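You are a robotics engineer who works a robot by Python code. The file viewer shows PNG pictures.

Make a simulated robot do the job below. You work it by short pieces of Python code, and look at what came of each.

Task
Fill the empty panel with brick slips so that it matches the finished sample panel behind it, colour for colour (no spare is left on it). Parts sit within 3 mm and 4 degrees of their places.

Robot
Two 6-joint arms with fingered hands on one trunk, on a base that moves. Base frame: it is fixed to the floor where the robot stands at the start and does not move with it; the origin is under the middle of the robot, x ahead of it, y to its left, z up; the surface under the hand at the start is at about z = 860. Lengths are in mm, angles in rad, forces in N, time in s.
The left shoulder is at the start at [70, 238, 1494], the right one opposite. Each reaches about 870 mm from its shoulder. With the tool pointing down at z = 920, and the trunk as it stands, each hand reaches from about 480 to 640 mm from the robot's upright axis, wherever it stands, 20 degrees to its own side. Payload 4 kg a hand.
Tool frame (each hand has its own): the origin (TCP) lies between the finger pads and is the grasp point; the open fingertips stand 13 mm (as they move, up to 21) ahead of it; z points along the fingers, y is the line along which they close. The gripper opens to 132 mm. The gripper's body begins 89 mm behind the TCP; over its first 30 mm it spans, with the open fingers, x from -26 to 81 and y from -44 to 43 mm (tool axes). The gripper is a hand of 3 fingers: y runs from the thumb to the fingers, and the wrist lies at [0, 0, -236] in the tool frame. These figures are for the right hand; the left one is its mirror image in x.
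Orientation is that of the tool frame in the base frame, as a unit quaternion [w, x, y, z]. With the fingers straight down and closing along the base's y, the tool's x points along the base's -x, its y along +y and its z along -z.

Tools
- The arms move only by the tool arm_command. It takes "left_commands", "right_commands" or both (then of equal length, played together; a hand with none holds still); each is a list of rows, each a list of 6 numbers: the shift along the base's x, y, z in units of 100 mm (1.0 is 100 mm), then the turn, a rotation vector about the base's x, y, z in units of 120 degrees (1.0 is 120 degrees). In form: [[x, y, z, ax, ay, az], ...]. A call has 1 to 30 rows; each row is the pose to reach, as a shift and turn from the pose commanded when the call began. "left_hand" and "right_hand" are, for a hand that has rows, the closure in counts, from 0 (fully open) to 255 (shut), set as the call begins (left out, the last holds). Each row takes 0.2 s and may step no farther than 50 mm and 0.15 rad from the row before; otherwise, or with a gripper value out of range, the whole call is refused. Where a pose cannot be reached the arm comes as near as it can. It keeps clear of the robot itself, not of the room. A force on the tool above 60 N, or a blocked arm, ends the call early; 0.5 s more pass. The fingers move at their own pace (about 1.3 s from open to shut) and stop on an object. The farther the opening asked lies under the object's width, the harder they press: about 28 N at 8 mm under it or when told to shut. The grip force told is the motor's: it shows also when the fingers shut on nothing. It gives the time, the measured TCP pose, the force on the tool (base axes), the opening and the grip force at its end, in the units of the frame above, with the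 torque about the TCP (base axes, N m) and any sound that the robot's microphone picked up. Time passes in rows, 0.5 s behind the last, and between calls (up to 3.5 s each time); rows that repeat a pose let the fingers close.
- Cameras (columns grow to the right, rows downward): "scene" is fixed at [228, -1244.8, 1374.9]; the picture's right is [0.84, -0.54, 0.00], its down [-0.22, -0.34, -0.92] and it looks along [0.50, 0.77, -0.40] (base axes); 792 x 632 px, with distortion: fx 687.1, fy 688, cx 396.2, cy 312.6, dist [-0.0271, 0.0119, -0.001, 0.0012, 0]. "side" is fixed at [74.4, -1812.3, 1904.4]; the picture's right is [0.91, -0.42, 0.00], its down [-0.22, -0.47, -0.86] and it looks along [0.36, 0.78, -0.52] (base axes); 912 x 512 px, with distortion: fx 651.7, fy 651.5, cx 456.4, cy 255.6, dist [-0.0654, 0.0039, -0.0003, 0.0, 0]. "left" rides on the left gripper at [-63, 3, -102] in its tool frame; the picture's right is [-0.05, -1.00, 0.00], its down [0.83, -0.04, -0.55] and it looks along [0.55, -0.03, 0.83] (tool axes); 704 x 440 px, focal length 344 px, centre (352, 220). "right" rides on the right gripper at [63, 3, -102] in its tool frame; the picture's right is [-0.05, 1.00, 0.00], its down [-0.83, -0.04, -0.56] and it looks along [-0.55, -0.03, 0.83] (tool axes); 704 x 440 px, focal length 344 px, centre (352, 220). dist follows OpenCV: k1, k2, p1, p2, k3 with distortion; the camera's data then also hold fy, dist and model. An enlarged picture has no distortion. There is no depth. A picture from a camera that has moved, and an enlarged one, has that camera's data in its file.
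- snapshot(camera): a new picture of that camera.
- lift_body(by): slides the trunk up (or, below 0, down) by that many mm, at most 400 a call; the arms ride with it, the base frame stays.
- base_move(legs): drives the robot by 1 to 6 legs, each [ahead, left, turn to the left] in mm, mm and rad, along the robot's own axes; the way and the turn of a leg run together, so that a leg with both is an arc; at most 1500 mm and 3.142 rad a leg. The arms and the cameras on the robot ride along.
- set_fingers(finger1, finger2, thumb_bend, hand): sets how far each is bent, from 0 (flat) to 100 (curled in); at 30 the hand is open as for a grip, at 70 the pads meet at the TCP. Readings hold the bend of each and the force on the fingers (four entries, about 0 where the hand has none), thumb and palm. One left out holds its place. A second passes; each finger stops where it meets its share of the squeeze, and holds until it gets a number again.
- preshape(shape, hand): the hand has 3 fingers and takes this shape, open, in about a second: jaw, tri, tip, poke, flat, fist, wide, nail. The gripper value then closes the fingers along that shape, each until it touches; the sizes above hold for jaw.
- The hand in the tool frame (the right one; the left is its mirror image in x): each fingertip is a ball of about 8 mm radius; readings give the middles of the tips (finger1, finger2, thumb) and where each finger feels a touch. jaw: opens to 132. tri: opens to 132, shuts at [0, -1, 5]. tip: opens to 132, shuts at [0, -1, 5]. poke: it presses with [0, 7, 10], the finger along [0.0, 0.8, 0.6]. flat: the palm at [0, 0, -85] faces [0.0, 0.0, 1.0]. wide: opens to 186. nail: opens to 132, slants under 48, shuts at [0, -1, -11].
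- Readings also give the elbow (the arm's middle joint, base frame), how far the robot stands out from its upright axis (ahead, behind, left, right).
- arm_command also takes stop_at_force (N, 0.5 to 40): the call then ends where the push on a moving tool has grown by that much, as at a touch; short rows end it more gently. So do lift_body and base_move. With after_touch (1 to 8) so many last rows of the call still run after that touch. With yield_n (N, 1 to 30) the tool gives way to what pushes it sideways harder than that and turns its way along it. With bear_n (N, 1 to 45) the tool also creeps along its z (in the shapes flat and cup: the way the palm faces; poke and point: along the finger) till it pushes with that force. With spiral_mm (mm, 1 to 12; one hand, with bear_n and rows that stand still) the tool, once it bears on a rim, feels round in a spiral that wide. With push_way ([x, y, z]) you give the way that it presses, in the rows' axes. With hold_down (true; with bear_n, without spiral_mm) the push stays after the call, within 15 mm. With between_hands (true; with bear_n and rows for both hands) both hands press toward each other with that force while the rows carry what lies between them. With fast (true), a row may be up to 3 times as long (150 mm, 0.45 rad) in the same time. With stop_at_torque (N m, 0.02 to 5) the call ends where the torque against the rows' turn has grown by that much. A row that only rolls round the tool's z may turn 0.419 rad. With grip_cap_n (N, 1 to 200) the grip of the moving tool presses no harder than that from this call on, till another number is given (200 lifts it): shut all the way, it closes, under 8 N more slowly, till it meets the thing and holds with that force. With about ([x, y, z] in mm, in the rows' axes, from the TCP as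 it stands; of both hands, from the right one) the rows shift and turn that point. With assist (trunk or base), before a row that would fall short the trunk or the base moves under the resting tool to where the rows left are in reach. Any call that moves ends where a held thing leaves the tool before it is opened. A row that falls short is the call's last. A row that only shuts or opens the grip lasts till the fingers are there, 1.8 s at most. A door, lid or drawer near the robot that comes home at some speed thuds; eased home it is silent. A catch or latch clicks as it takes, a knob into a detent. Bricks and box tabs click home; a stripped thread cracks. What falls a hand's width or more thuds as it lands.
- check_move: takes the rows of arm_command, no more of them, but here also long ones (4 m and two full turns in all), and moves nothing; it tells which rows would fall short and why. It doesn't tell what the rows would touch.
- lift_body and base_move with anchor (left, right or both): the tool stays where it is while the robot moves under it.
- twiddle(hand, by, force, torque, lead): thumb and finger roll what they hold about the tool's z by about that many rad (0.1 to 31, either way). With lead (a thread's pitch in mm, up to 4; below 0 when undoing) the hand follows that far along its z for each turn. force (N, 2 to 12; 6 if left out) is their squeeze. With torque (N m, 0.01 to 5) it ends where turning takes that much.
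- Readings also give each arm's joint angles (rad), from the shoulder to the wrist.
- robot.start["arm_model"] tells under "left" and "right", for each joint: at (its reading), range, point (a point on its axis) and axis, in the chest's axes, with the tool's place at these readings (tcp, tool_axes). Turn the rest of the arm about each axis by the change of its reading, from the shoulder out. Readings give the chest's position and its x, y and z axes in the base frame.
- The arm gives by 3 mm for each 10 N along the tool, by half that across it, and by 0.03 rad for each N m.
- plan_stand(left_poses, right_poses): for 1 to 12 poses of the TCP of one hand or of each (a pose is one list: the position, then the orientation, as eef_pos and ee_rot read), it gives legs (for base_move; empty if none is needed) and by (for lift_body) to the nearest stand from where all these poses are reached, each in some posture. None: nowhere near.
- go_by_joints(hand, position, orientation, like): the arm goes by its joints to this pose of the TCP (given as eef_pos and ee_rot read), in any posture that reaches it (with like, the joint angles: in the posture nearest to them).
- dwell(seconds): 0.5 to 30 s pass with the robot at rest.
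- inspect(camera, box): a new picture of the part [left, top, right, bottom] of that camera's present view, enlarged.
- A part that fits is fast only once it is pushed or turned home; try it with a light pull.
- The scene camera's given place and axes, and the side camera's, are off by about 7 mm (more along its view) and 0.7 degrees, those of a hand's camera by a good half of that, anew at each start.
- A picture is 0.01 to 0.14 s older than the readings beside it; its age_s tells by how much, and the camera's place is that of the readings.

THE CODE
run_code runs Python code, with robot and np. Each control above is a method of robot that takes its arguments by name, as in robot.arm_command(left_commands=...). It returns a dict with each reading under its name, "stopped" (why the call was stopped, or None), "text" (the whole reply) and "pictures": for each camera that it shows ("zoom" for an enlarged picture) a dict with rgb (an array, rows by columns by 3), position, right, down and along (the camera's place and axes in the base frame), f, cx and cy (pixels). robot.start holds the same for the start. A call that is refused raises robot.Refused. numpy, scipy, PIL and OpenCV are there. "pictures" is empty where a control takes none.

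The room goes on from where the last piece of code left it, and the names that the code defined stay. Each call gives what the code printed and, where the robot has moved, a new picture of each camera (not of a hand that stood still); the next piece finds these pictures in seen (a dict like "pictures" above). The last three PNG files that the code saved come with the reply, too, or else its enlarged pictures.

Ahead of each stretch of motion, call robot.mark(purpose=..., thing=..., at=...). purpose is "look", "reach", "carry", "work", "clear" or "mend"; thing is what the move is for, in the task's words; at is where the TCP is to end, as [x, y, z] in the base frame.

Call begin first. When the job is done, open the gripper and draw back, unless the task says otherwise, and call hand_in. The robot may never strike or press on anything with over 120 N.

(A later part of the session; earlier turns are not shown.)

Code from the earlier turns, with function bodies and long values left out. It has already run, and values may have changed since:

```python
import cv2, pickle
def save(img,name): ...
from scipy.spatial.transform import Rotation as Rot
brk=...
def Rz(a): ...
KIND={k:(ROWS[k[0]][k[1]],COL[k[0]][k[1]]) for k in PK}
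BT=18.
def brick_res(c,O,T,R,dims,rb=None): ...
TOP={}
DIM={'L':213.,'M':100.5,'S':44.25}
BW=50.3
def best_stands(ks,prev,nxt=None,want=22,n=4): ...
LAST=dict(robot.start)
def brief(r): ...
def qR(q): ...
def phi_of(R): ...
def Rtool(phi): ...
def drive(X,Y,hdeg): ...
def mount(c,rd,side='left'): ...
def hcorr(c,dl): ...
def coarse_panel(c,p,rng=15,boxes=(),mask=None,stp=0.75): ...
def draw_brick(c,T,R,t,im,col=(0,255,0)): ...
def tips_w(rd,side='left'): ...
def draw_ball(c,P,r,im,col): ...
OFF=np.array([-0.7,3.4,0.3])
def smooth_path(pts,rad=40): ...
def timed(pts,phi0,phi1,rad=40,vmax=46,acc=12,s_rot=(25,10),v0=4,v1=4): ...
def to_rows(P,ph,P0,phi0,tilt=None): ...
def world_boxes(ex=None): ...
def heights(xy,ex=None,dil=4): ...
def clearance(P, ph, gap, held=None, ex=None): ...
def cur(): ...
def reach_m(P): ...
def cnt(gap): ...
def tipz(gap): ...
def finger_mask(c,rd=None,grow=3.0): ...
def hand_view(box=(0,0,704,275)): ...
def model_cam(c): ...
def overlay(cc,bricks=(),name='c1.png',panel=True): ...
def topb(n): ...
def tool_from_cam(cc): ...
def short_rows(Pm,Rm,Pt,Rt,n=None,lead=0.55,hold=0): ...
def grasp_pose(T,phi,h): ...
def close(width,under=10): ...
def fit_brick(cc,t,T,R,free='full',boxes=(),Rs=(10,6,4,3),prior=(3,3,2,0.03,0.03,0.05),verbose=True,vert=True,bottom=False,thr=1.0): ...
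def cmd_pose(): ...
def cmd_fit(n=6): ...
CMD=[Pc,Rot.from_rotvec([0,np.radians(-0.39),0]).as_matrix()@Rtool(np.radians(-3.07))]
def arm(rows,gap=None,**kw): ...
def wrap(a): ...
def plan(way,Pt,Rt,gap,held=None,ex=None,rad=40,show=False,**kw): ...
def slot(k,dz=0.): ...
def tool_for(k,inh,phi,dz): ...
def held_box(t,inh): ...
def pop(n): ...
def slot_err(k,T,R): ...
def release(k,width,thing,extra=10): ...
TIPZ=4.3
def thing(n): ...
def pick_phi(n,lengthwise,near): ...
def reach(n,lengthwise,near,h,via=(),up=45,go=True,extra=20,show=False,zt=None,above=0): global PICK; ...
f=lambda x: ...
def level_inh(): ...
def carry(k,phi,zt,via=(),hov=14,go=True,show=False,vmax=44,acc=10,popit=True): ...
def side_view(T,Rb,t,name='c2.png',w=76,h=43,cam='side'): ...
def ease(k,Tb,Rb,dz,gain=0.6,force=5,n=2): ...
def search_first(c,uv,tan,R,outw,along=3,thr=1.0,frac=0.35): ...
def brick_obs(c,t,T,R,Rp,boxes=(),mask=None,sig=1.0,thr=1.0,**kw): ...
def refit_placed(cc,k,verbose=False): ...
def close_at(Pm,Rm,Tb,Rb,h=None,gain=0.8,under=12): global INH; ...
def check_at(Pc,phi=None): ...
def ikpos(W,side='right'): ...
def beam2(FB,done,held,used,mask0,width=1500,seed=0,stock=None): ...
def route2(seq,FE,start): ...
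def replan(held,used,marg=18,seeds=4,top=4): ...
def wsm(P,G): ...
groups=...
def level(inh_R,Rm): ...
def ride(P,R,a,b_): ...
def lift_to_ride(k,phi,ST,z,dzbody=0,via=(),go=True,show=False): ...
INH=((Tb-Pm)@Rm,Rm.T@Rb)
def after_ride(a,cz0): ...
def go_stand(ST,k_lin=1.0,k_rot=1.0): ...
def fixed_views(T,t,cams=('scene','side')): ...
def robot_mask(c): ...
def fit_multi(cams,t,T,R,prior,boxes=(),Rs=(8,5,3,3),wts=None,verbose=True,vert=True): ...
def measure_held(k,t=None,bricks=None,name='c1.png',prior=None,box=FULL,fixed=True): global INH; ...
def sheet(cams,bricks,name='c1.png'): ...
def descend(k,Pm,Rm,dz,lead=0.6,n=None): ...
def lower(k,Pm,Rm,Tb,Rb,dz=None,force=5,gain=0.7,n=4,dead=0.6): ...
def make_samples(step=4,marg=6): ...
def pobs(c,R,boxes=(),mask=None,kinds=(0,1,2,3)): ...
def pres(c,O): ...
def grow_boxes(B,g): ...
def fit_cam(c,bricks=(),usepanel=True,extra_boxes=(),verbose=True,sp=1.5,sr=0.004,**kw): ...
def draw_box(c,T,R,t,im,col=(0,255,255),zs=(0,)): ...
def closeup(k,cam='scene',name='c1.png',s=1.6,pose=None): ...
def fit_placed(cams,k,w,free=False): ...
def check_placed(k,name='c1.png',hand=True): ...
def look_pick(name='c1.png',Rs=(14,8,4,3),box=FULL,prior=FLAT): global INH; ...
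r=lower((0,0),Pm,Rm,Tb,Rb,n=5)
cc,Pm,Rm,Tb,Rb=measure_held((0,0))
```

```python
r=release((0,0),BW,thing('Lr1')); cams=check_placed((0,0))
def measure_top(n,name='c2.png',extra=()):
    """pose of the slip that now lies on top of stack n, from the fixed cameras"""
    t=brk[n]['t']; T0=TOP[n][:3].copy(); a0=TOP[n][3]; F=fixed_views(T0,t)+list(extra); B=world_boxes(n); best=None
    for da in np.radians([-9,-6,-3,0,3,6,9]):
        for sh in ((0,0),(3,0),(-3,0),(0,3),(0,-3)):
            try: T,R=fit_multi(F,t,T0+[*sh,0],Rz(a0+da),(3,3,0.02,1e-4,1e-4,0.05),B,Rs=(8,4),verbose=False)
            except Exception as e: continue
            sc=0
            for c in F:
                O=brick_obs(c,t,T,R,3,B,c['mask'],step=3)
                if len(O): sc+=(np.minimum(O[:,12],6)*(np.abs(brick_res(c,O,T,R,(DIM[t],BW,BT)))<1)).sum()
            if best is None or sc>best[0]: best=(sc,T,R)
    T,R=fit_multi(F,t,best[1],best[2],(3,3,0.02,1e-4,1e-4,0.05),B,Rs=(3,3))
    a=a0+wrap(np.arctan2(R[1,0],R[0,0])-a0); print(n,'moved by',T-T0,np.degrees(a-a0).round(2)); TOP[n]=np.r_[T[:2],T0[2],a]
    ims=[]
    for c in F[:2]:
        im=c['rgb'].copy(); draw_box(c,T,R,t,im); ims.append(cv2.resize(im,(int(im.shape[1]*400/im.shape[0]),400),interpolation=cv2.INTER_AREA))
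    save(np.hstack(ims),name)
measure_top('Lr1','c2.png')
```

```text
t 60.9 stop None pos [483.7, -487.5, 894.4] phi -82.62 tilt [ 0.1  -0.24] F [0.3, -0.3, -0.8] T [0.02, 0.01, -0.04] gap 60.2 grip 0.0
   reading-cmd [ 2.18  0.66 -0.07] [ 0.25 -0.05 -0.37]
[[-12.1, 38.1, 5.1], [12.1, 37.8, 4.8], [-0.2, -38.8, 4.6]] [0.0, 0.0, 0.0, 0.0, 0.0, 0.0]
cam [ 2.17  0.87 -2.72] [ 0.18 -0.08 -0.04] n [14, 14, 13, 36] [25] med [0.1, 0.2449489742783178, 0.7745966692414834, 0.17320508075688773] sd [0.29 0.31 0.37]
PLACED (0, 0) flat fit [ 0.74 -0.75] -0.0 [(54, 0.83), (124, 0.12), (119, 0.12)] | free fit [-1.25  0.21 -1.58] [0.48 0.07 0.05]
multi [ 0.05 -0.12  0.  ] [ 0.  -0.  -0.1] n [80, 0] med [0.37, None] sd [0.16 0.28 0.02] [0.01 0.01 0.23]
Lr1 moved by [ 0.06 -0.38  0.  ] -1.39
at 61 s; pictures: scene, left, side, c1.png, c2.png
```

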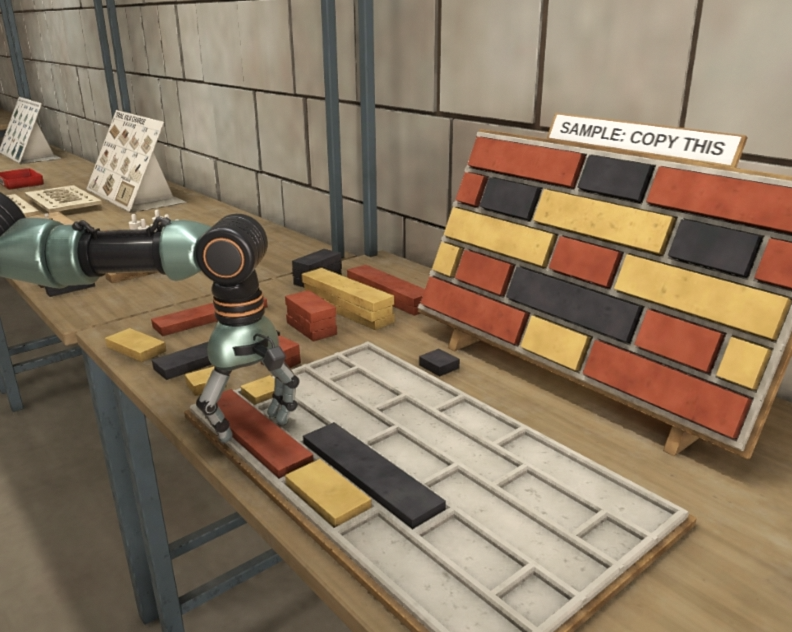

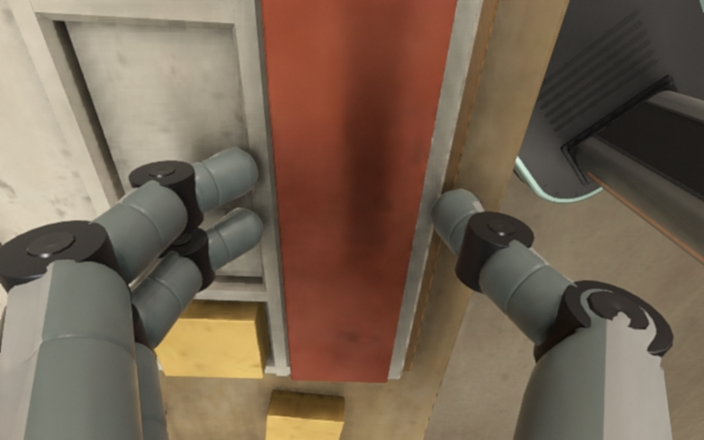

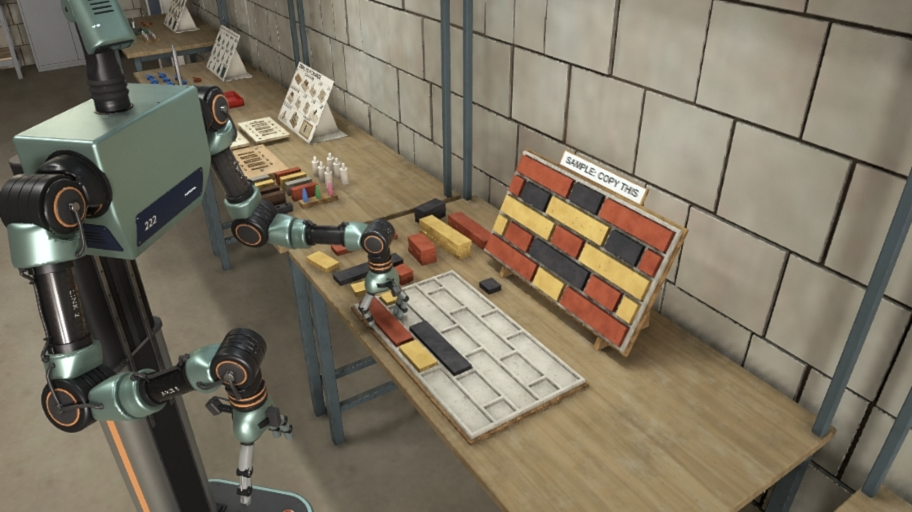

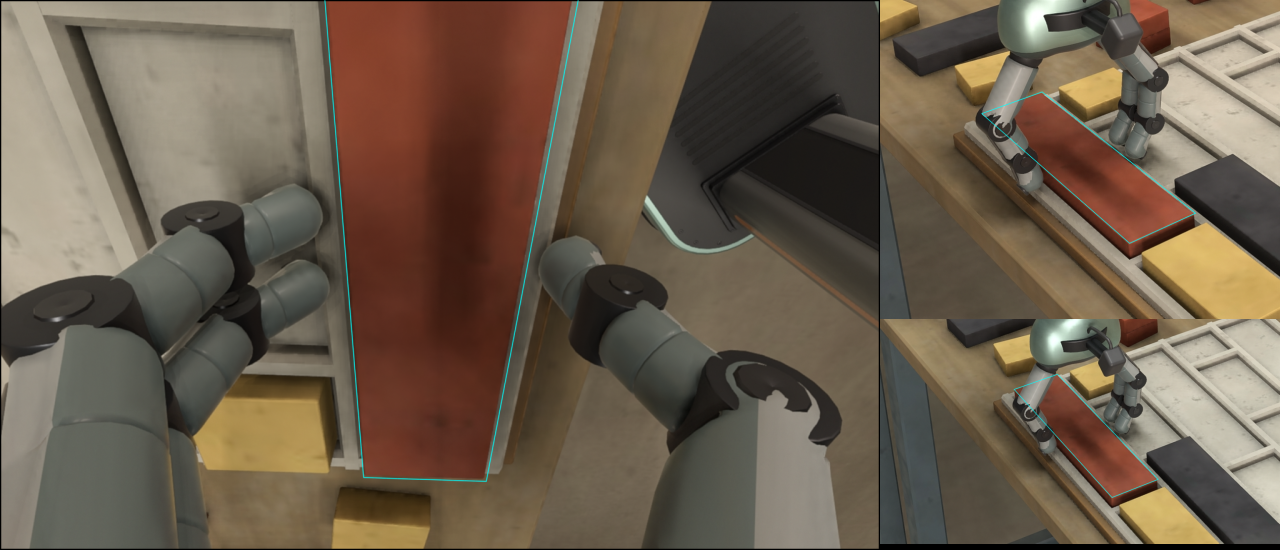

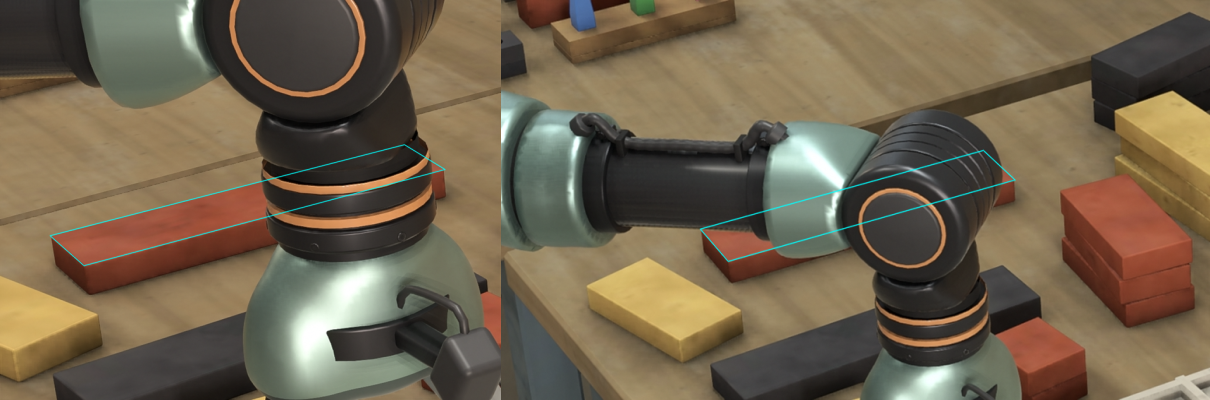

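```python
DP=np.array([-1.3,-1.7,0.7])   # picks have shown this further offset
def reach(n,lengthwise,near,h,via=(),up=45,go=True,extra=20,show=False,zt=None,above=0):
    global PICK
    t=brk[n]['t']; w=DIM[t] if lengthwise else BW; phi=pick_phi(n,lengthwise,near)
    Pt,Rt=grasp_pose(TOP[n],phi,h); Pt=Pt+OFF+DP+[0,0,above]; PICK=dict(n=n,t=t,w=w,phi=phi,h=h)
    z=zt or max(CMD[0][2],Pt[2]-above)+up
    first=[np.r_[CMD[0][:2],z]] if z>CMD[0][2]+5 else []
    way=first+[np.array(v,float) for v in via]+[np.r_[Pt[:2],z]]
    rad=[((z-CMD[0][2])*0.66,90)]*len(first)+[150]*len(via)+[(90,(z-Pt[2])*0.62)]
    print('to',Pt,'phi',np.degrees(phi).round(1))
    rows,ok=plan(way,Pt,Rt,w+extra,ex=None,rad=rad,show=show,v0=5,v1=2,s_rot=(20 if first else 0,30))
    if ok and go:
        robot.mark(purpose='reach',thing=thing(n),at=[float(v) for v in Pt-[0,0,above]]); return arm(rows,w+extra)
r=reach('Sr',True,-75,4.5,up=40)
if r: cc,Pm,Rm,Tb,Rb=look_pick(box=(0,0,704,330))
```

```text
to [ 604.41 -294.33  897.06] phi -75.2
11 rows; clear [12, 27, 28, 33, 34, 34, 25, 20, 47, 32, 24] reach min 0.3 r max 563.0 | every row is in reach
t 63.7 stop None pos [606.1, -294.5, 896.5] phi -75.62 tilt [-0.14 -0.18] F [-0.4, 0.5, -0.7] T [-0.01, 0.0, -0.02] gap 63.3 grip 0.2
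   reading-cmd [ 1.69 -0.17 -0.56] [-0.18  0.14 -0.37]
slip vs model [-1.74  0.83  0.33] n 79 | in tool [ 1.33 -2.63 -0.65] yaw -0.51 depth of the pinch 4.9
at 64 s; pictures: scene, left, side, c1.png
```

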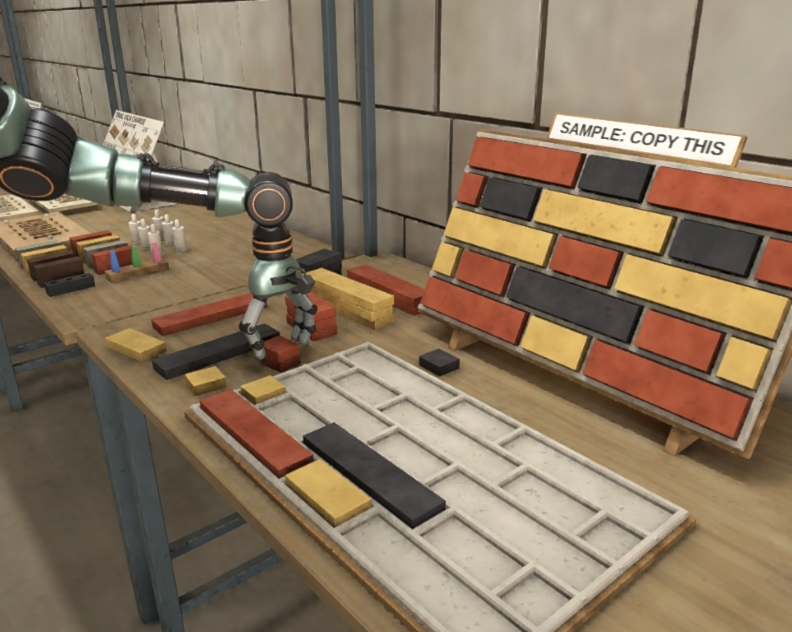

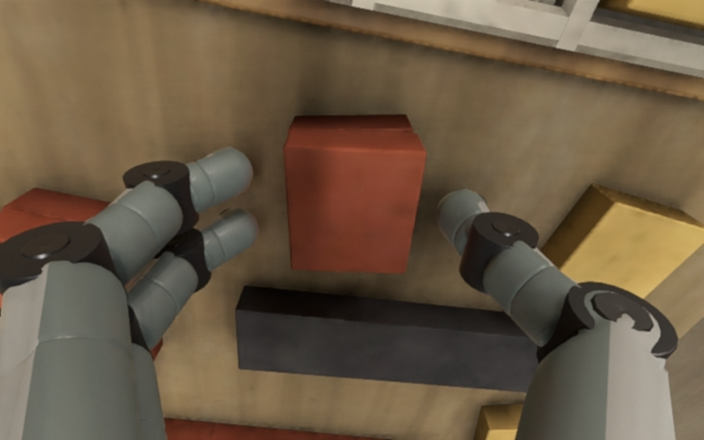

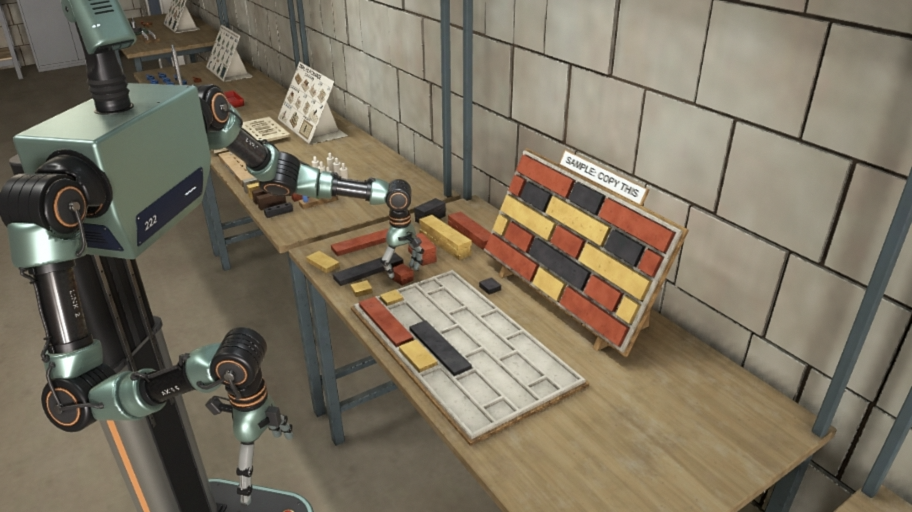

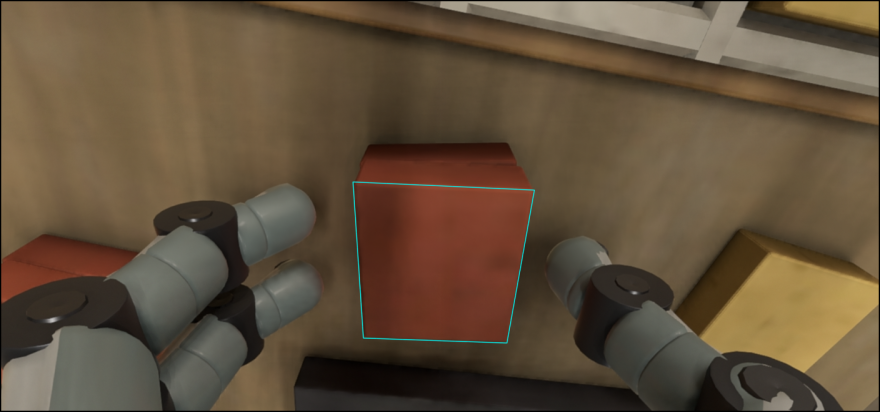

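```python
DP=np.array([-1.05,0.15,0.7]); DT=np.array([-0.35,-1.45,0])
def to_cmd(P,R): return P+OFF+DP+R@DT
def reach(n,lengthwise,near,h,via=(),up=45,go=True,extra=20,show=False,zt=None,above=0):
    global PICK
    t=brk[n]['t']; w=DIM[t] if lengthwise else BW; phi=pick_phi(n,lengthwise,near)
    Pt,Rt=grasp_pose(TOP[n],phi,h); Pt=to_cmd(Pt,Rt)+[0,0,above]; Rt=Rz(YAWC)@Rt; PICK=dict(n=n,t=t,w=w,phi=phi,h=h)
    z=zt or max(CMD[0][2],Pt[2]-above)+up
    first=[np.r_[CMD[0][:2],z]] if z>CMD[0][2]+5 else []
    way=first+[np.array(v,float) for v in via]+[np.r_[Pt[:2],z]]
    rad=[((z-CMD[0][2])*0.66,90)]*len(first)+[150]*len(via)+[(90,(z-Pt[2])*0.62)]
    print('to',Pt,'phi',np.degrees(phi).round(1))
    rows,ok=plan(way,Pt,Rt,w+extra,ex=None,rad=rad,show=show,v0=5,v1=2,s_rot=(20 if first else 0,30))
    if ok and go:
        robot.mark(purpose='reach',thing=thing(n),at=[float(v) for v in Pt-[0,0,above]]); return arm(rows,w+extra)
YAWC=np.radians(0.42)   # the tracked command's yaw is this much ahead of the hand
def carry(k,phi,zt,via=(),hov=14,go=True,show=False,vmax=44,acc=10):
    t=KIND[k][0]; n=PICK['n']
    Pt,Rt=tool_for(k,INH,np.radians(phi),hov); Pt=to_cmd(Pt,Rt); Rt=Rz(YAWC)@Rt
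    first=[np.r_[CMD[0][:2],zt]] if zt>CMD[0][2]+5 else []
    way=first+[np.array(v,float) for v in via]+[np.r_[Pt[:2],zt]]
    rad=[((zt-CMD[0][2])*0.55,80)]*len(first)+[150]*len(via)+[(80,(zt-Pt[2])*0.6)]
    if not PICK.get('popped'): pop(n); PICK['popped']=True
    print('to',Pt,'phi',np.degrees(phi_of(Rt)).round(1),'tilt',np.degrees(Rt[:2,2]))
    rows,ok=plan(way,Pt,Rt,PICK['w']-5,held_box(t,INH),rad=rad,show=show,vmax=vmax,acc=acc,v0=2,v1=2,s_rot=((zt-CMD[0][2])*0.9 if first else 0,(zt-Pt[2])*0.9))
    if ok and go:
        robot.mark(purpose='carry',thing=thing(n),at=[float(v) for v in Pt-[0,0,hov]]); r=arm(rows); print(r['left_finger forces']); return r
r=close_at(Pm,Rm,Tb,Rb,h=4.9,gain=1.0,under=11)
cc,Pm,Rm,Tb,Rb=look_pick(box=(0,0,704,330),name='c2.png')
assert 3<TIPZ-INH[0][2]<7.5 and LAST['left_grasp_force']>12
r=carry((3,0),8,925,hov=13)
if r: cc,Pm,Rm,Tb,Rb=measure_held((3,0))
```

```text
close, shift [-2.59  0.71  0.06] 0.0
t 65.4 stop None pos [602.3, -294.0, 896.6] phi -75.62 tilt [-0.14 -0.18] F [-0.4, -0.5, -0.3] T [-0.02, 0.0, 0.0] gap 40.2 grip 26.0
   reading-cmd [ 0.48 -0.38 -0.52] [-0.18  0.14 -0.37]
[[-11.8, 27.5, 4.9], [12.5, 27.9, 4.2], [1.0, -27.5, 2.9]] [12.3, 12.0, 0.1, 0.0, 24.3, 0.0]
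slip vs model [-2.32 -0.98 -0.99] n 35 | in tool [ 0.58 -0.58  0.64] yaw -0.19 depth of the pinch 3.7
to [ 656.38 -380.62  904.63] phi 8.0 tilt [ 0.04 -0.26]
15 rows; clear [6, 18, 24, 25, 25, 26, 26, 26, 26, 26, 25, 24, 21, 13, 6] reach min 0.4 r max 605.0 | every row is in reach
t 68.7 stop None pos [656.0, -381.6, 907.0] phi 7.8 tilt [-0.11 -0.01] F [0.1, -0.2, -1.2] T [-0.01, 0.02, 0.02] gap 40.5 grip 24.9
   reading-cmd [-0.38 -0.98  2.37] [ 0.26  0.16 -0.17]
[12.0, 11.6, 0.0, 0.0, 23.5, 0.1]
cam [ 0.55  1.58 -1.05] [-0.01 -0.21  0.09] n [117, 98, 141, 50] [40, 2, 19] med [0.17320508075688773, 0.2645751311064591, 0.3, 1.5394804318340654] sd [0.05 0.09 0.09]
hand cam only [ 0.56  0.36 15.32] [-1.43  0.05 -0.28]
fixed only    [-0.71  1.98 14.72] [-0.15  0.44 -0.91]
multi [ 0.29 -0.05  0.43] [ 0.32 -0.57  0.03] n [45, 21, 23] med [0.63, 0.5, 0.28] sd [0.09 0.08 0.1 ] [0.35 0.28 0.18]
in hand [ 0.16 -0.35 -0.71] | OFF THE POCKET (u,v,z) [ 0.65  0.64 15.75] deg [-0.82  0.28 -0.24]
   camera-cmd [0.85 0.41 0.7 ] [ 0.12 -0.   -0.27]
at 69 s; pictures: scene, left, side, c2.png, c1.png
```

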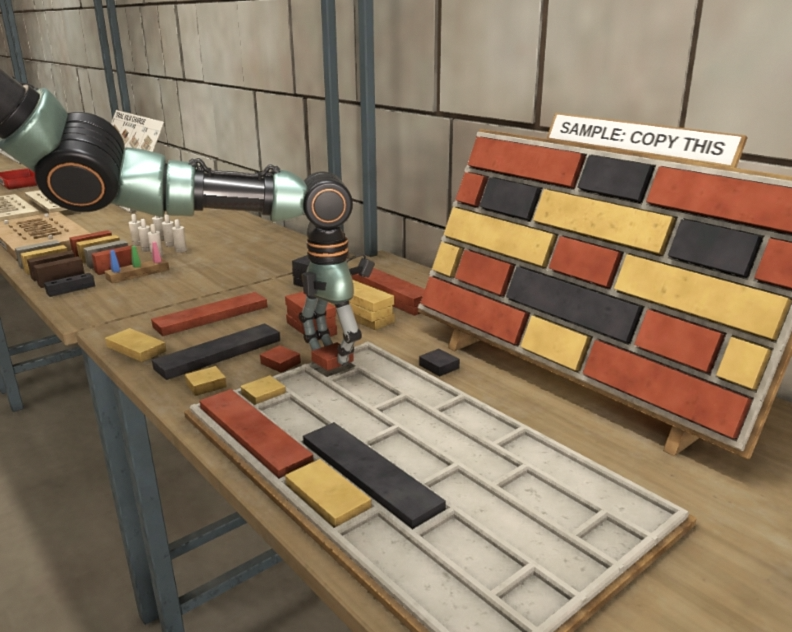

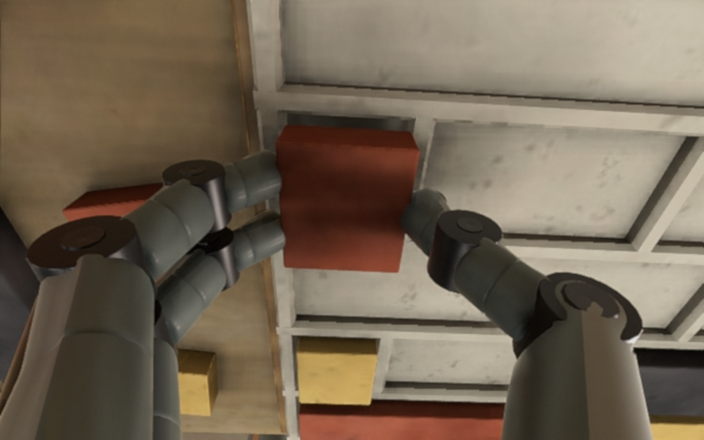

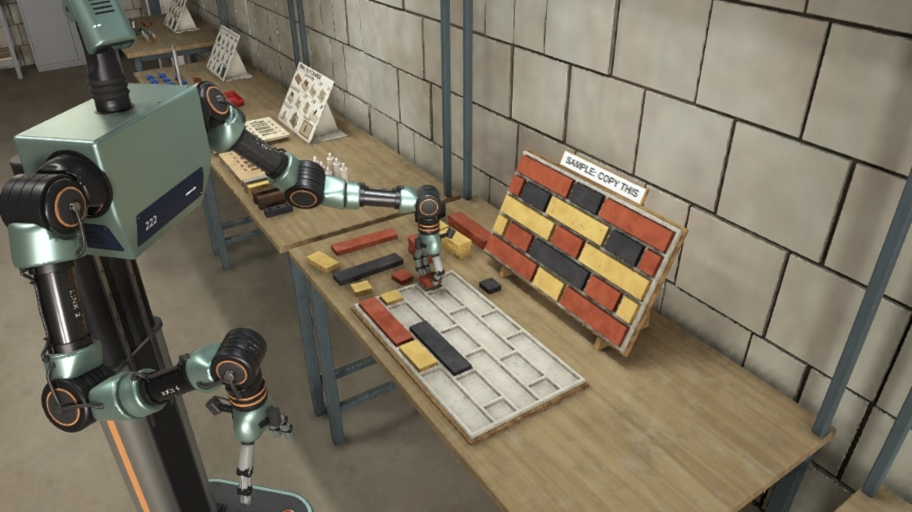

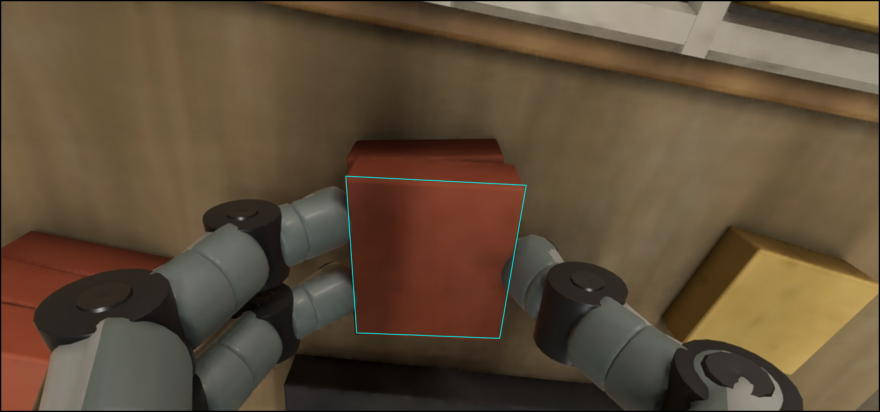

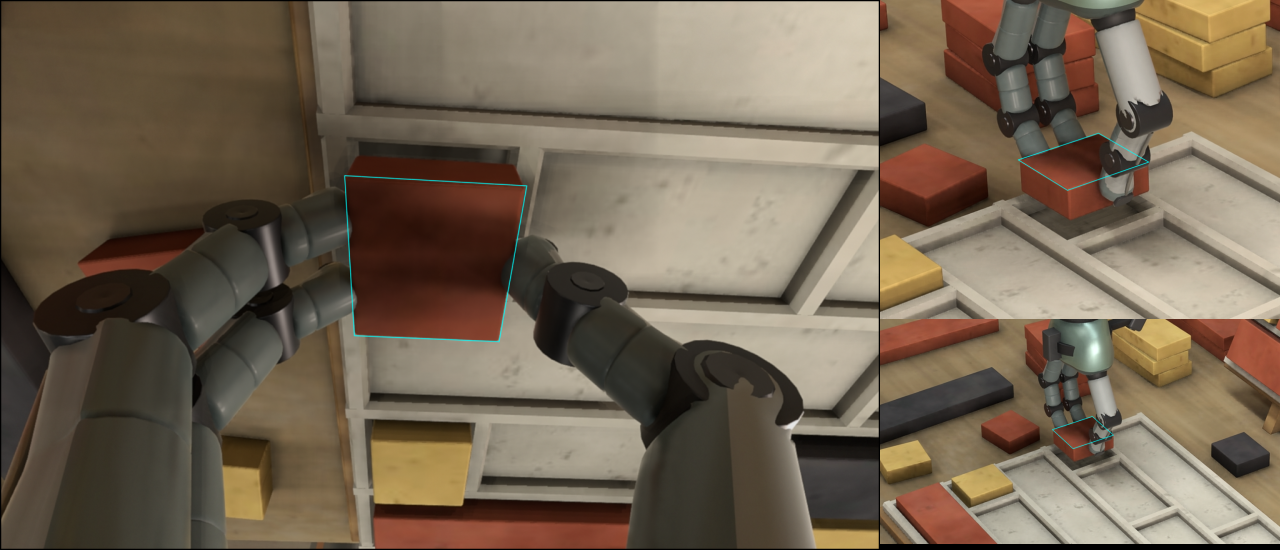

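```python
def lower(k,Pm,Rm,Tb,Rb,dz=None,force=5,gain=0.7,n=4,dead=0.6):
    if dz is None: dz=max(0.3,(5.3-INH[0][2])+8-10-1.0)
    T0,R0=slot(k); D=(T0-Tb); D[:2]*=gain if np.linalg.norm(D[:2])>dead else 0; D[2]+=dz
    e,w=slot_err(k,Tb,Rb); w=w*([0,1,1] if KIND[k][0]=='L' else [0,0,1]); w=w*(np.abs(w)>0.35); wv=-R0@np.radians(w)*0.7
    rows=short_rows(Pm,Rm,Pm+D,Rot.from_rotvec(wv).as_matrix()@Rm,n=n,lead=0.35); print('lower',D,np.degrees(wv),'to dz',round(dz,1))
    r=arm(rows,stop_at_force=force); print(r['left_finger forces']); return r
def set_in(k,**kw):
    global cc,Pm,Rm,Tb,Rb
    r=lower(k,Pm,Rm,Tb,Rb,**kw); cc,Pm,Rm,Tb,Rb=measure_held(k); e,w=slot_err(k,Tb,Rb)
    hi=e[2]+abs(np.radians(w[1]))*DIM[KIND[k][0]]/2*(KIND[k][0]=='L')
    if hi<5.8 and np.abs(e[:2]).max()<2.0:
        release(k,PICK['w'],thing(PICK['n'])); check_placed(k); return True
    print('NOT RELEASED'); return False
set_in((3,0))
measure_top('Lr1','c2.png'); measure_top('Sy','c3.png')
```

```text
lower [ -0.51   0.39 -12.74] [0. 0. 0.] to dz 3.0
t 69.9 stop None pos [655.8, -380.6, 892.6] phi 7.8 tilt [-0.01  0.11] F [-1.2, -0.4, 1.4] T [0.07, 0.0, 0.03] gap 40.5 grip 25.3
   reading-cmd [-0.07 -0.37  0.71] [ 0.38  0.05 -0.17]
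[14.9, 11.4, 0.0, 0.0, 23.8, 0.1]
cam [ 0.86  1.72 -1.82] [-0.04 -0.14 -0.06] n [105, 79, 119, 58] [40, 1] med [0.17320508075688773, 0.34641016151377546, 0.282842712474619, 1.4247806848775006] sd [0.04 0.09 0.09]
hand cam only [0.43 0.86 3.25] [-0.68  0.25 -0.42]
fixed only    [-0.32  1.72  2.58] [-0.24  0.88 -0.82]
multi [ 0.02 -0.08 -0.04] [ 0.37 -0.12  0.04] n [41, 23, 23] med [0.18, 0.33, 0.14] sd [0.08 0.07 0.08] [0.31 0.24 0.16]
in hand [ 0.15 -0.4  -0.81] | OFF THE POCKET (u,v,z) [0.51 0.86 3.21] deg [-0.51  0.6  -0.37]
   camera-cmd [1.54 0.23 0.8 ] [ 0.22 -0.05 -0.36]
t 71.3 stop None pos [656.7, -381.2, 892.0] phi 7.57 tilt [-0.11 -0.01] F [0.5, -0.2, 0.1] T [0.0, 0.0, -0.02] gap 55.2 grip 0.1
   reading-cmd [ 0.83 -0.97  0.11] [ 0.26  0.16 -0.4 ]
[[-12.2, 36.1, 5.1], [11.5, 36.0, 5.4], [-0.6, -35.7, 4.5]] [0.0, 0.0, 0.0, 0.0, 0.0, 0.1]
cam [ 0.95  1.73 -1.73] [ 0.01 -0.16  0.03] n [109, 90, 119, 55] [41] med [0.1414213562373095, 0.282842712474619, 0.3, 1.396424004376894] sd [0.04 0.1  0.1 ]
PLACED (3, 0) flat fit [0.7  0.69] -0.12 [(79, 0.52), (11, 1.16), (21, 0.47)] | free fit [ 0.72  0.61 -0.34] [-0.15  0.35 -0.14]
multi [-0.01  0.   -0.  ] [ 0.   -0.    0.01] n [184, 195] med [0.15, 0.17] sd [0.05 0.07 0.02] [0.01 0.01 0.05]
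Lr1 moved by [ 0.17  1.23 -0.4 ] 0.23
multi [-0.   -0.01 -0.  ] [0.   0.   0.06] n [73, 90] med [0.11, 0.2] sd [0.05 0.07 0.02] [0.01 0.01 0.17]
Sy moved by [-0.16 -0.79 -0.  ] 3.48
at 71 s; pictures: scene, left, side, c1.png, c2.png, c3.png
```

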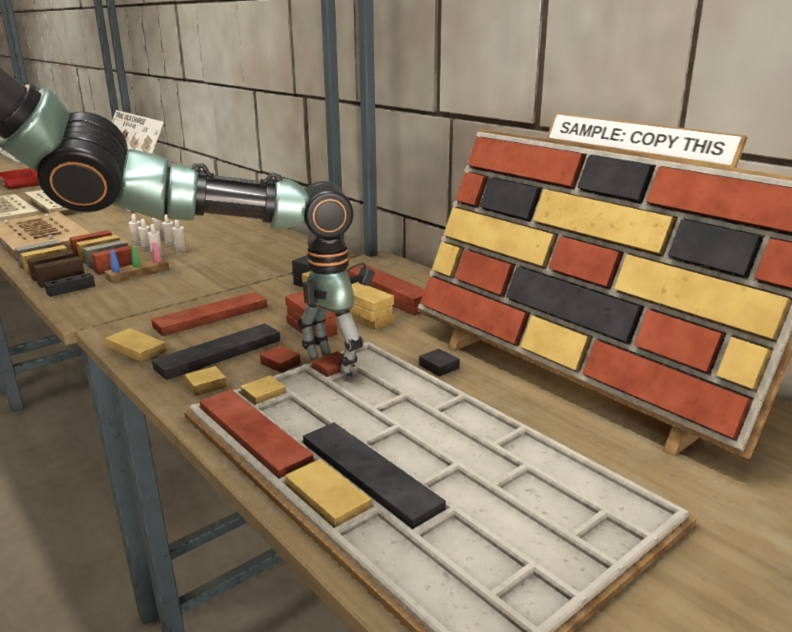

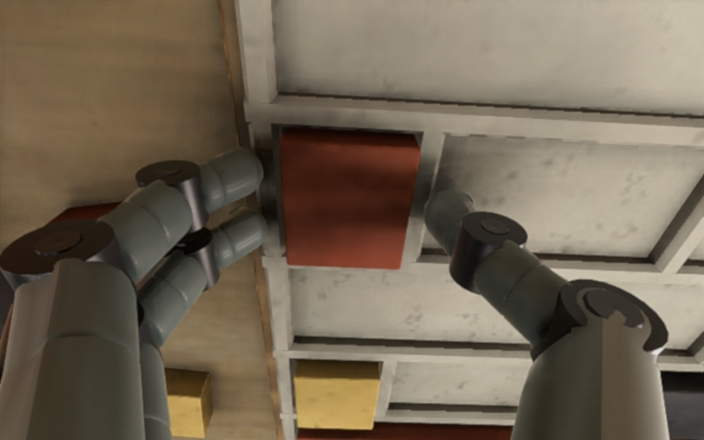

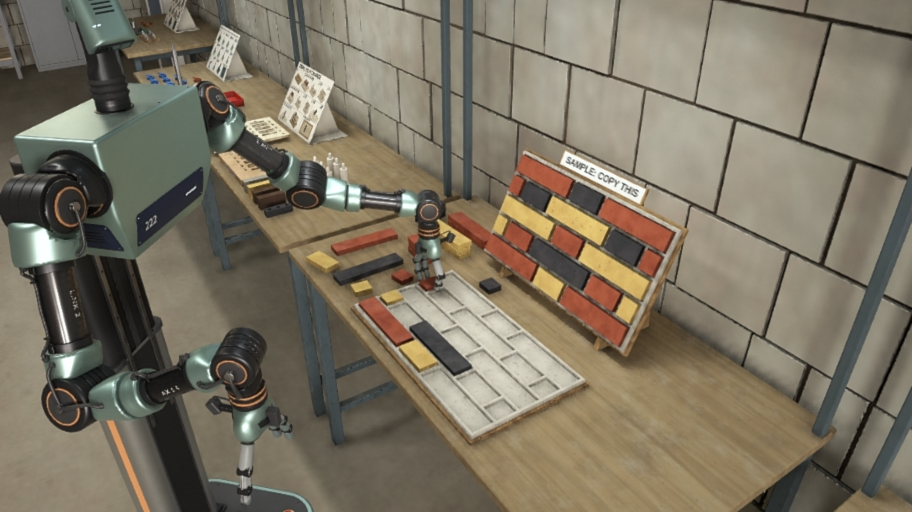

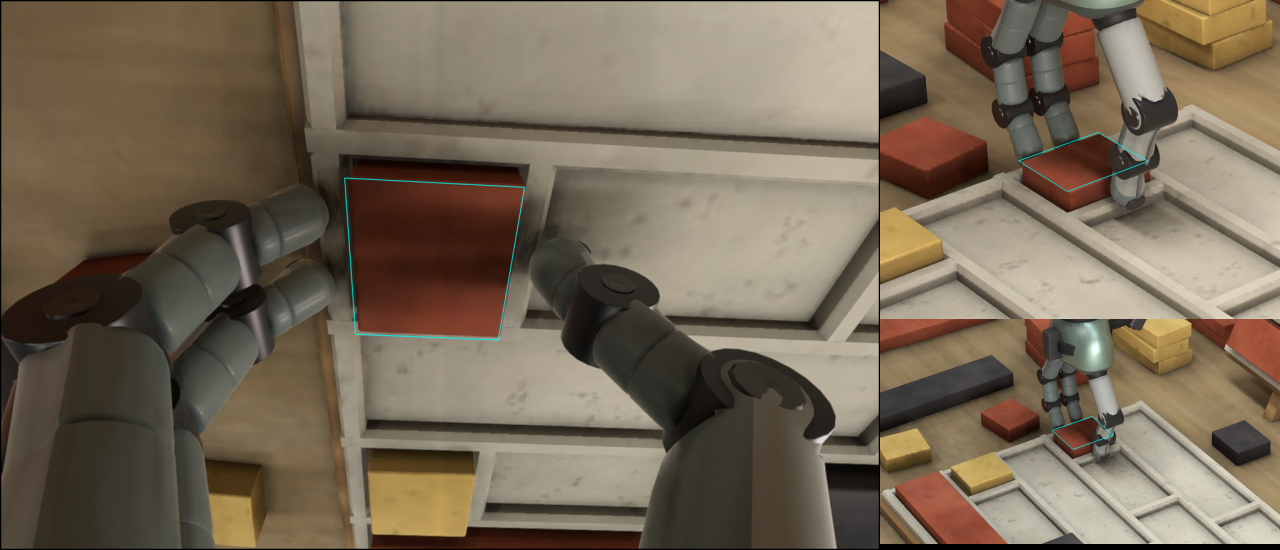

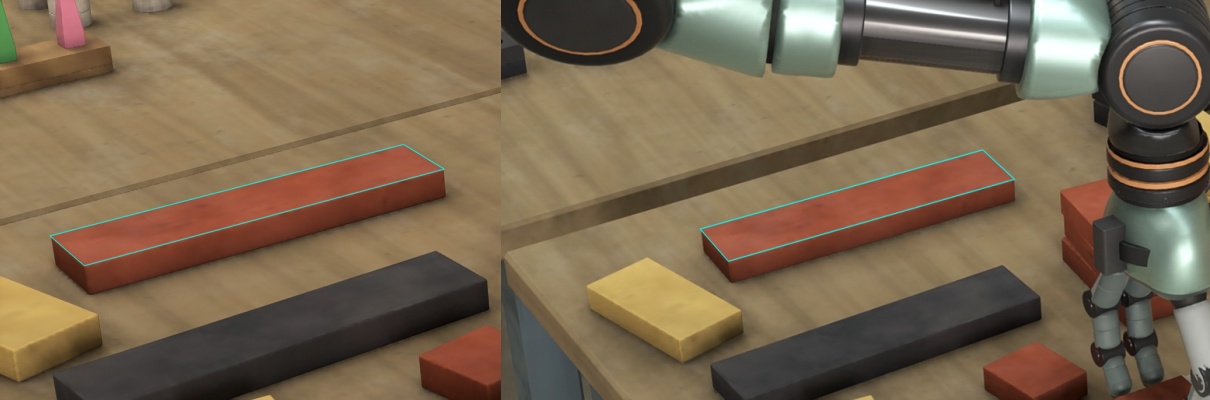

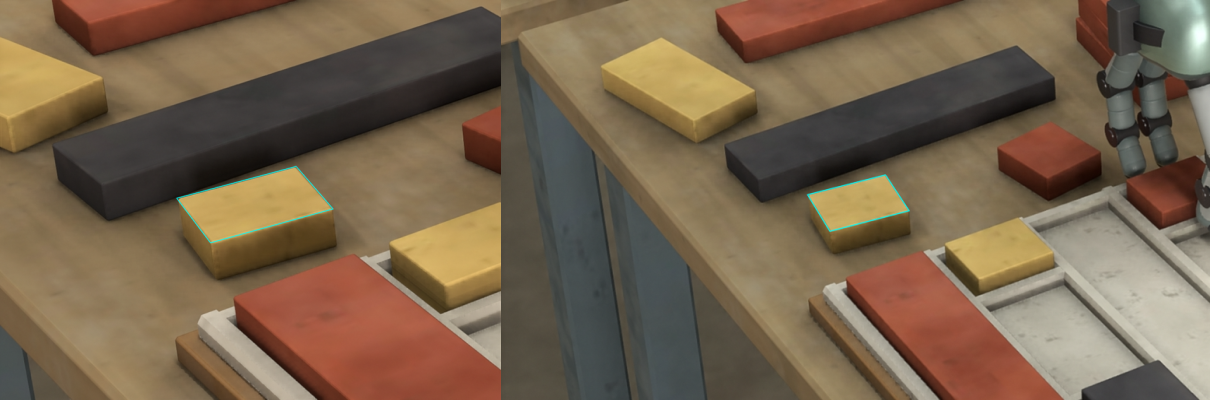

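```python
r=reach('Lr1',False,0,5.3,zt=945)
if r: cc,Pm,Rm,Tb,Rb=look_pick()
```

```text
to [572.41 -44.53 878.08] phi 5.8
14 rows; clear [10, 29, 33, 40, 52, 53, 72, 53, 53, 46, 33, 32, 13, 5] reach min 0.15 r max 616.0 | every row is in reach
t 74.6 stop None pos [572.8, -45.6, 877.1] phi 5.73 tilt [ 0.01 -0.23] F [0.0, -0.2, -0.7] T [0.0, -0.02, 0.0] gap 70.4 grip 0.0
   reading-cmd [ 0.39 -1.07 -0.98] [-0.23 -0.01 -0.54]
slip vs model [-2.27 -3.18  0.39] n 128 | in tool [ 3.27 -0.05 -1.63] yaw -0.04 depth of the pinch 5.9
at 75 s; pictures: scene, left, side, c1.png
```

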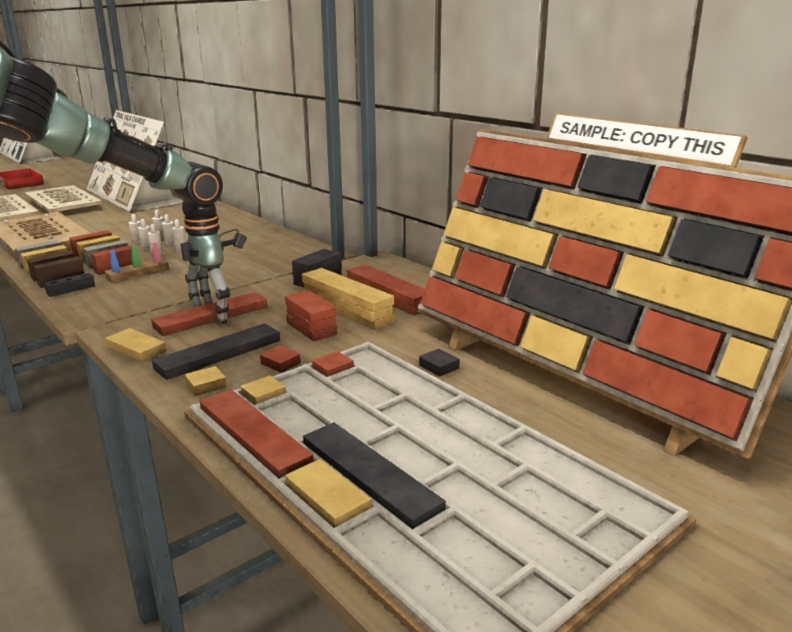

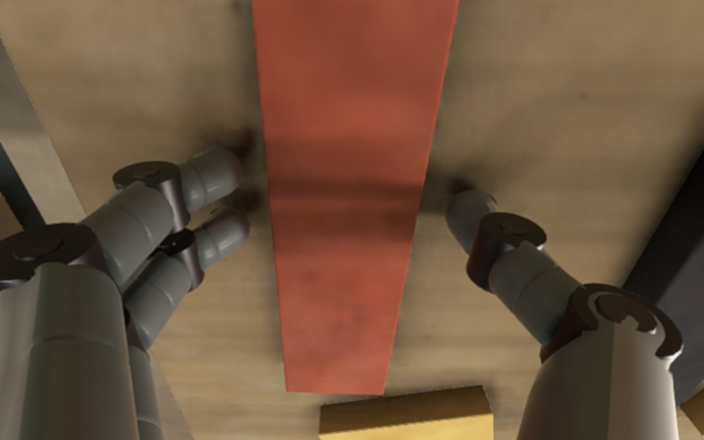

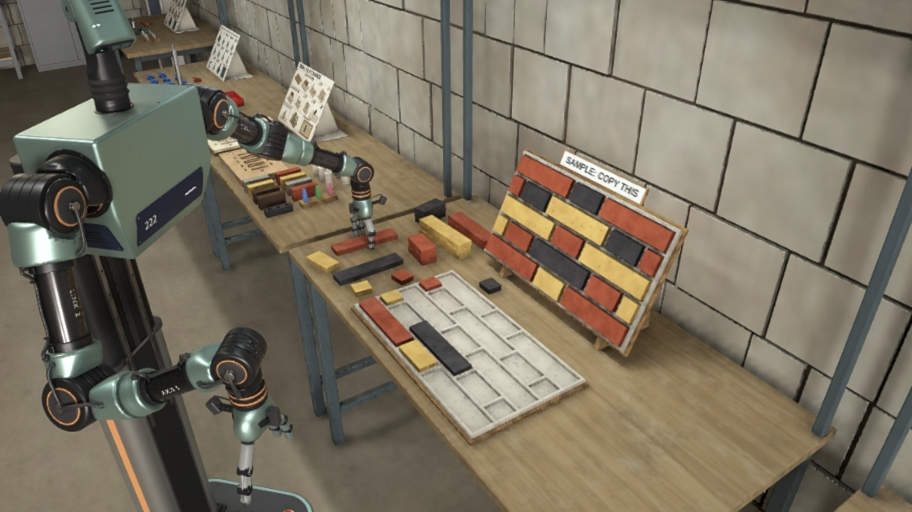

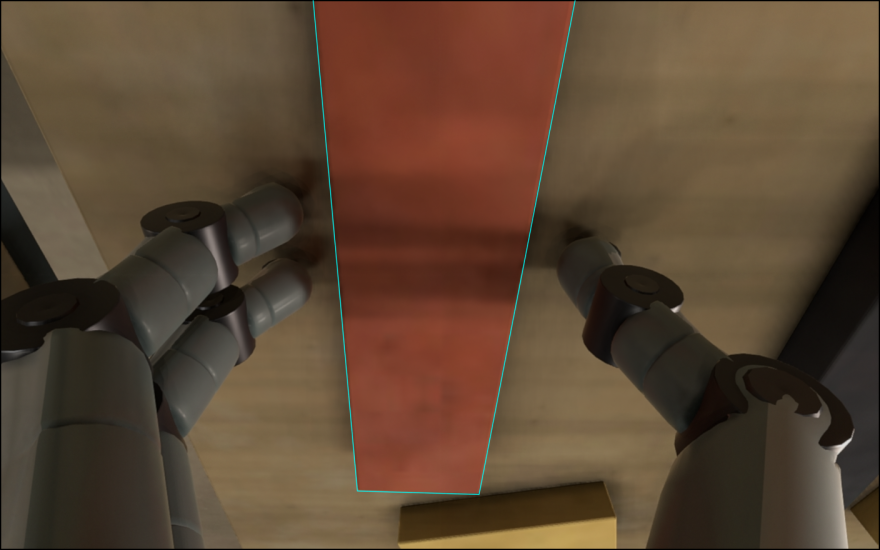

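```python
LBIAS=np.array([1.3,0,0])
INH=(INH[0]-LBIAS,INH[1]); r=close_at(Pm,Rm,Tb,Rb,h=5.6,gain=0.9)
cc,Pm,Rm,Tb,Rb=look_pick(name='c2.png'); INH=(INH[0]-LBIAS,INH[1])
assert 3.5<TIPZ-INH[0][2]<7.5 and LAST['left_grasp_force']>18
here=np.array(LAST['robot x, y, heading'])
ST=best_stands(groups[1],here,np.array([100,-430,np.radians(-41)]),want=27)
lift_to_ride((0,2),-82,ST,935,go=False)
```

```text
close, shift [-1.79  0.05  0.3 ] 0.0
t 75.7 stop None pos [572.3, -45.3, 877.0] phi 5.84 tilt [-0.11 -0.12] F [-0.9, 0.2, -0.1] T [0.02, -0.01, 0.0] gap 45.0 grip 25.9
   reading-cmd [ 1.68 -0.82 -1.38] [-0.12  0.11 -0.42]
[[-11.7, 30.8, 4.6], [12.0, 30.7, 5.3], [0.3, -30.1, 4.0]] [11.8, 11.7, 0.1, 0.0, 23.5, 0.0]
slip vs model [-2.64 -3.15  0.87] n 104 | in tool [ 0.59 -0.31 -2.16] yaw -0.02 depth of the pinch 6.5
(0, -870, -20) margin 27.0 travel 1110.0 clear [449.] [42, 27, 27]
(0, -880, -20) margin 29.0 travel 1129.0 clear [450.] [50, 29, 32]
(-20, -870, -23) margin 23.0 travel 1070.0 clear [465.] [75, 25, 23]
(-10, -880, -20) margin 25.0 travel 1130.0 clear [460.] [55, 27, 24]
to [ 466.78 -577.76  935.  ] -98.6
20 rows; clear [9, 26, 41, 52, 38, 40, 40, 40, 39, 39, 29, 29, 29, 29, 29, 29, 29, 29, 29, 29] reach min 0.11 r max 610.0 | every row is in reach
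at 76 s; pictures: scene, left, side, c2.png
```

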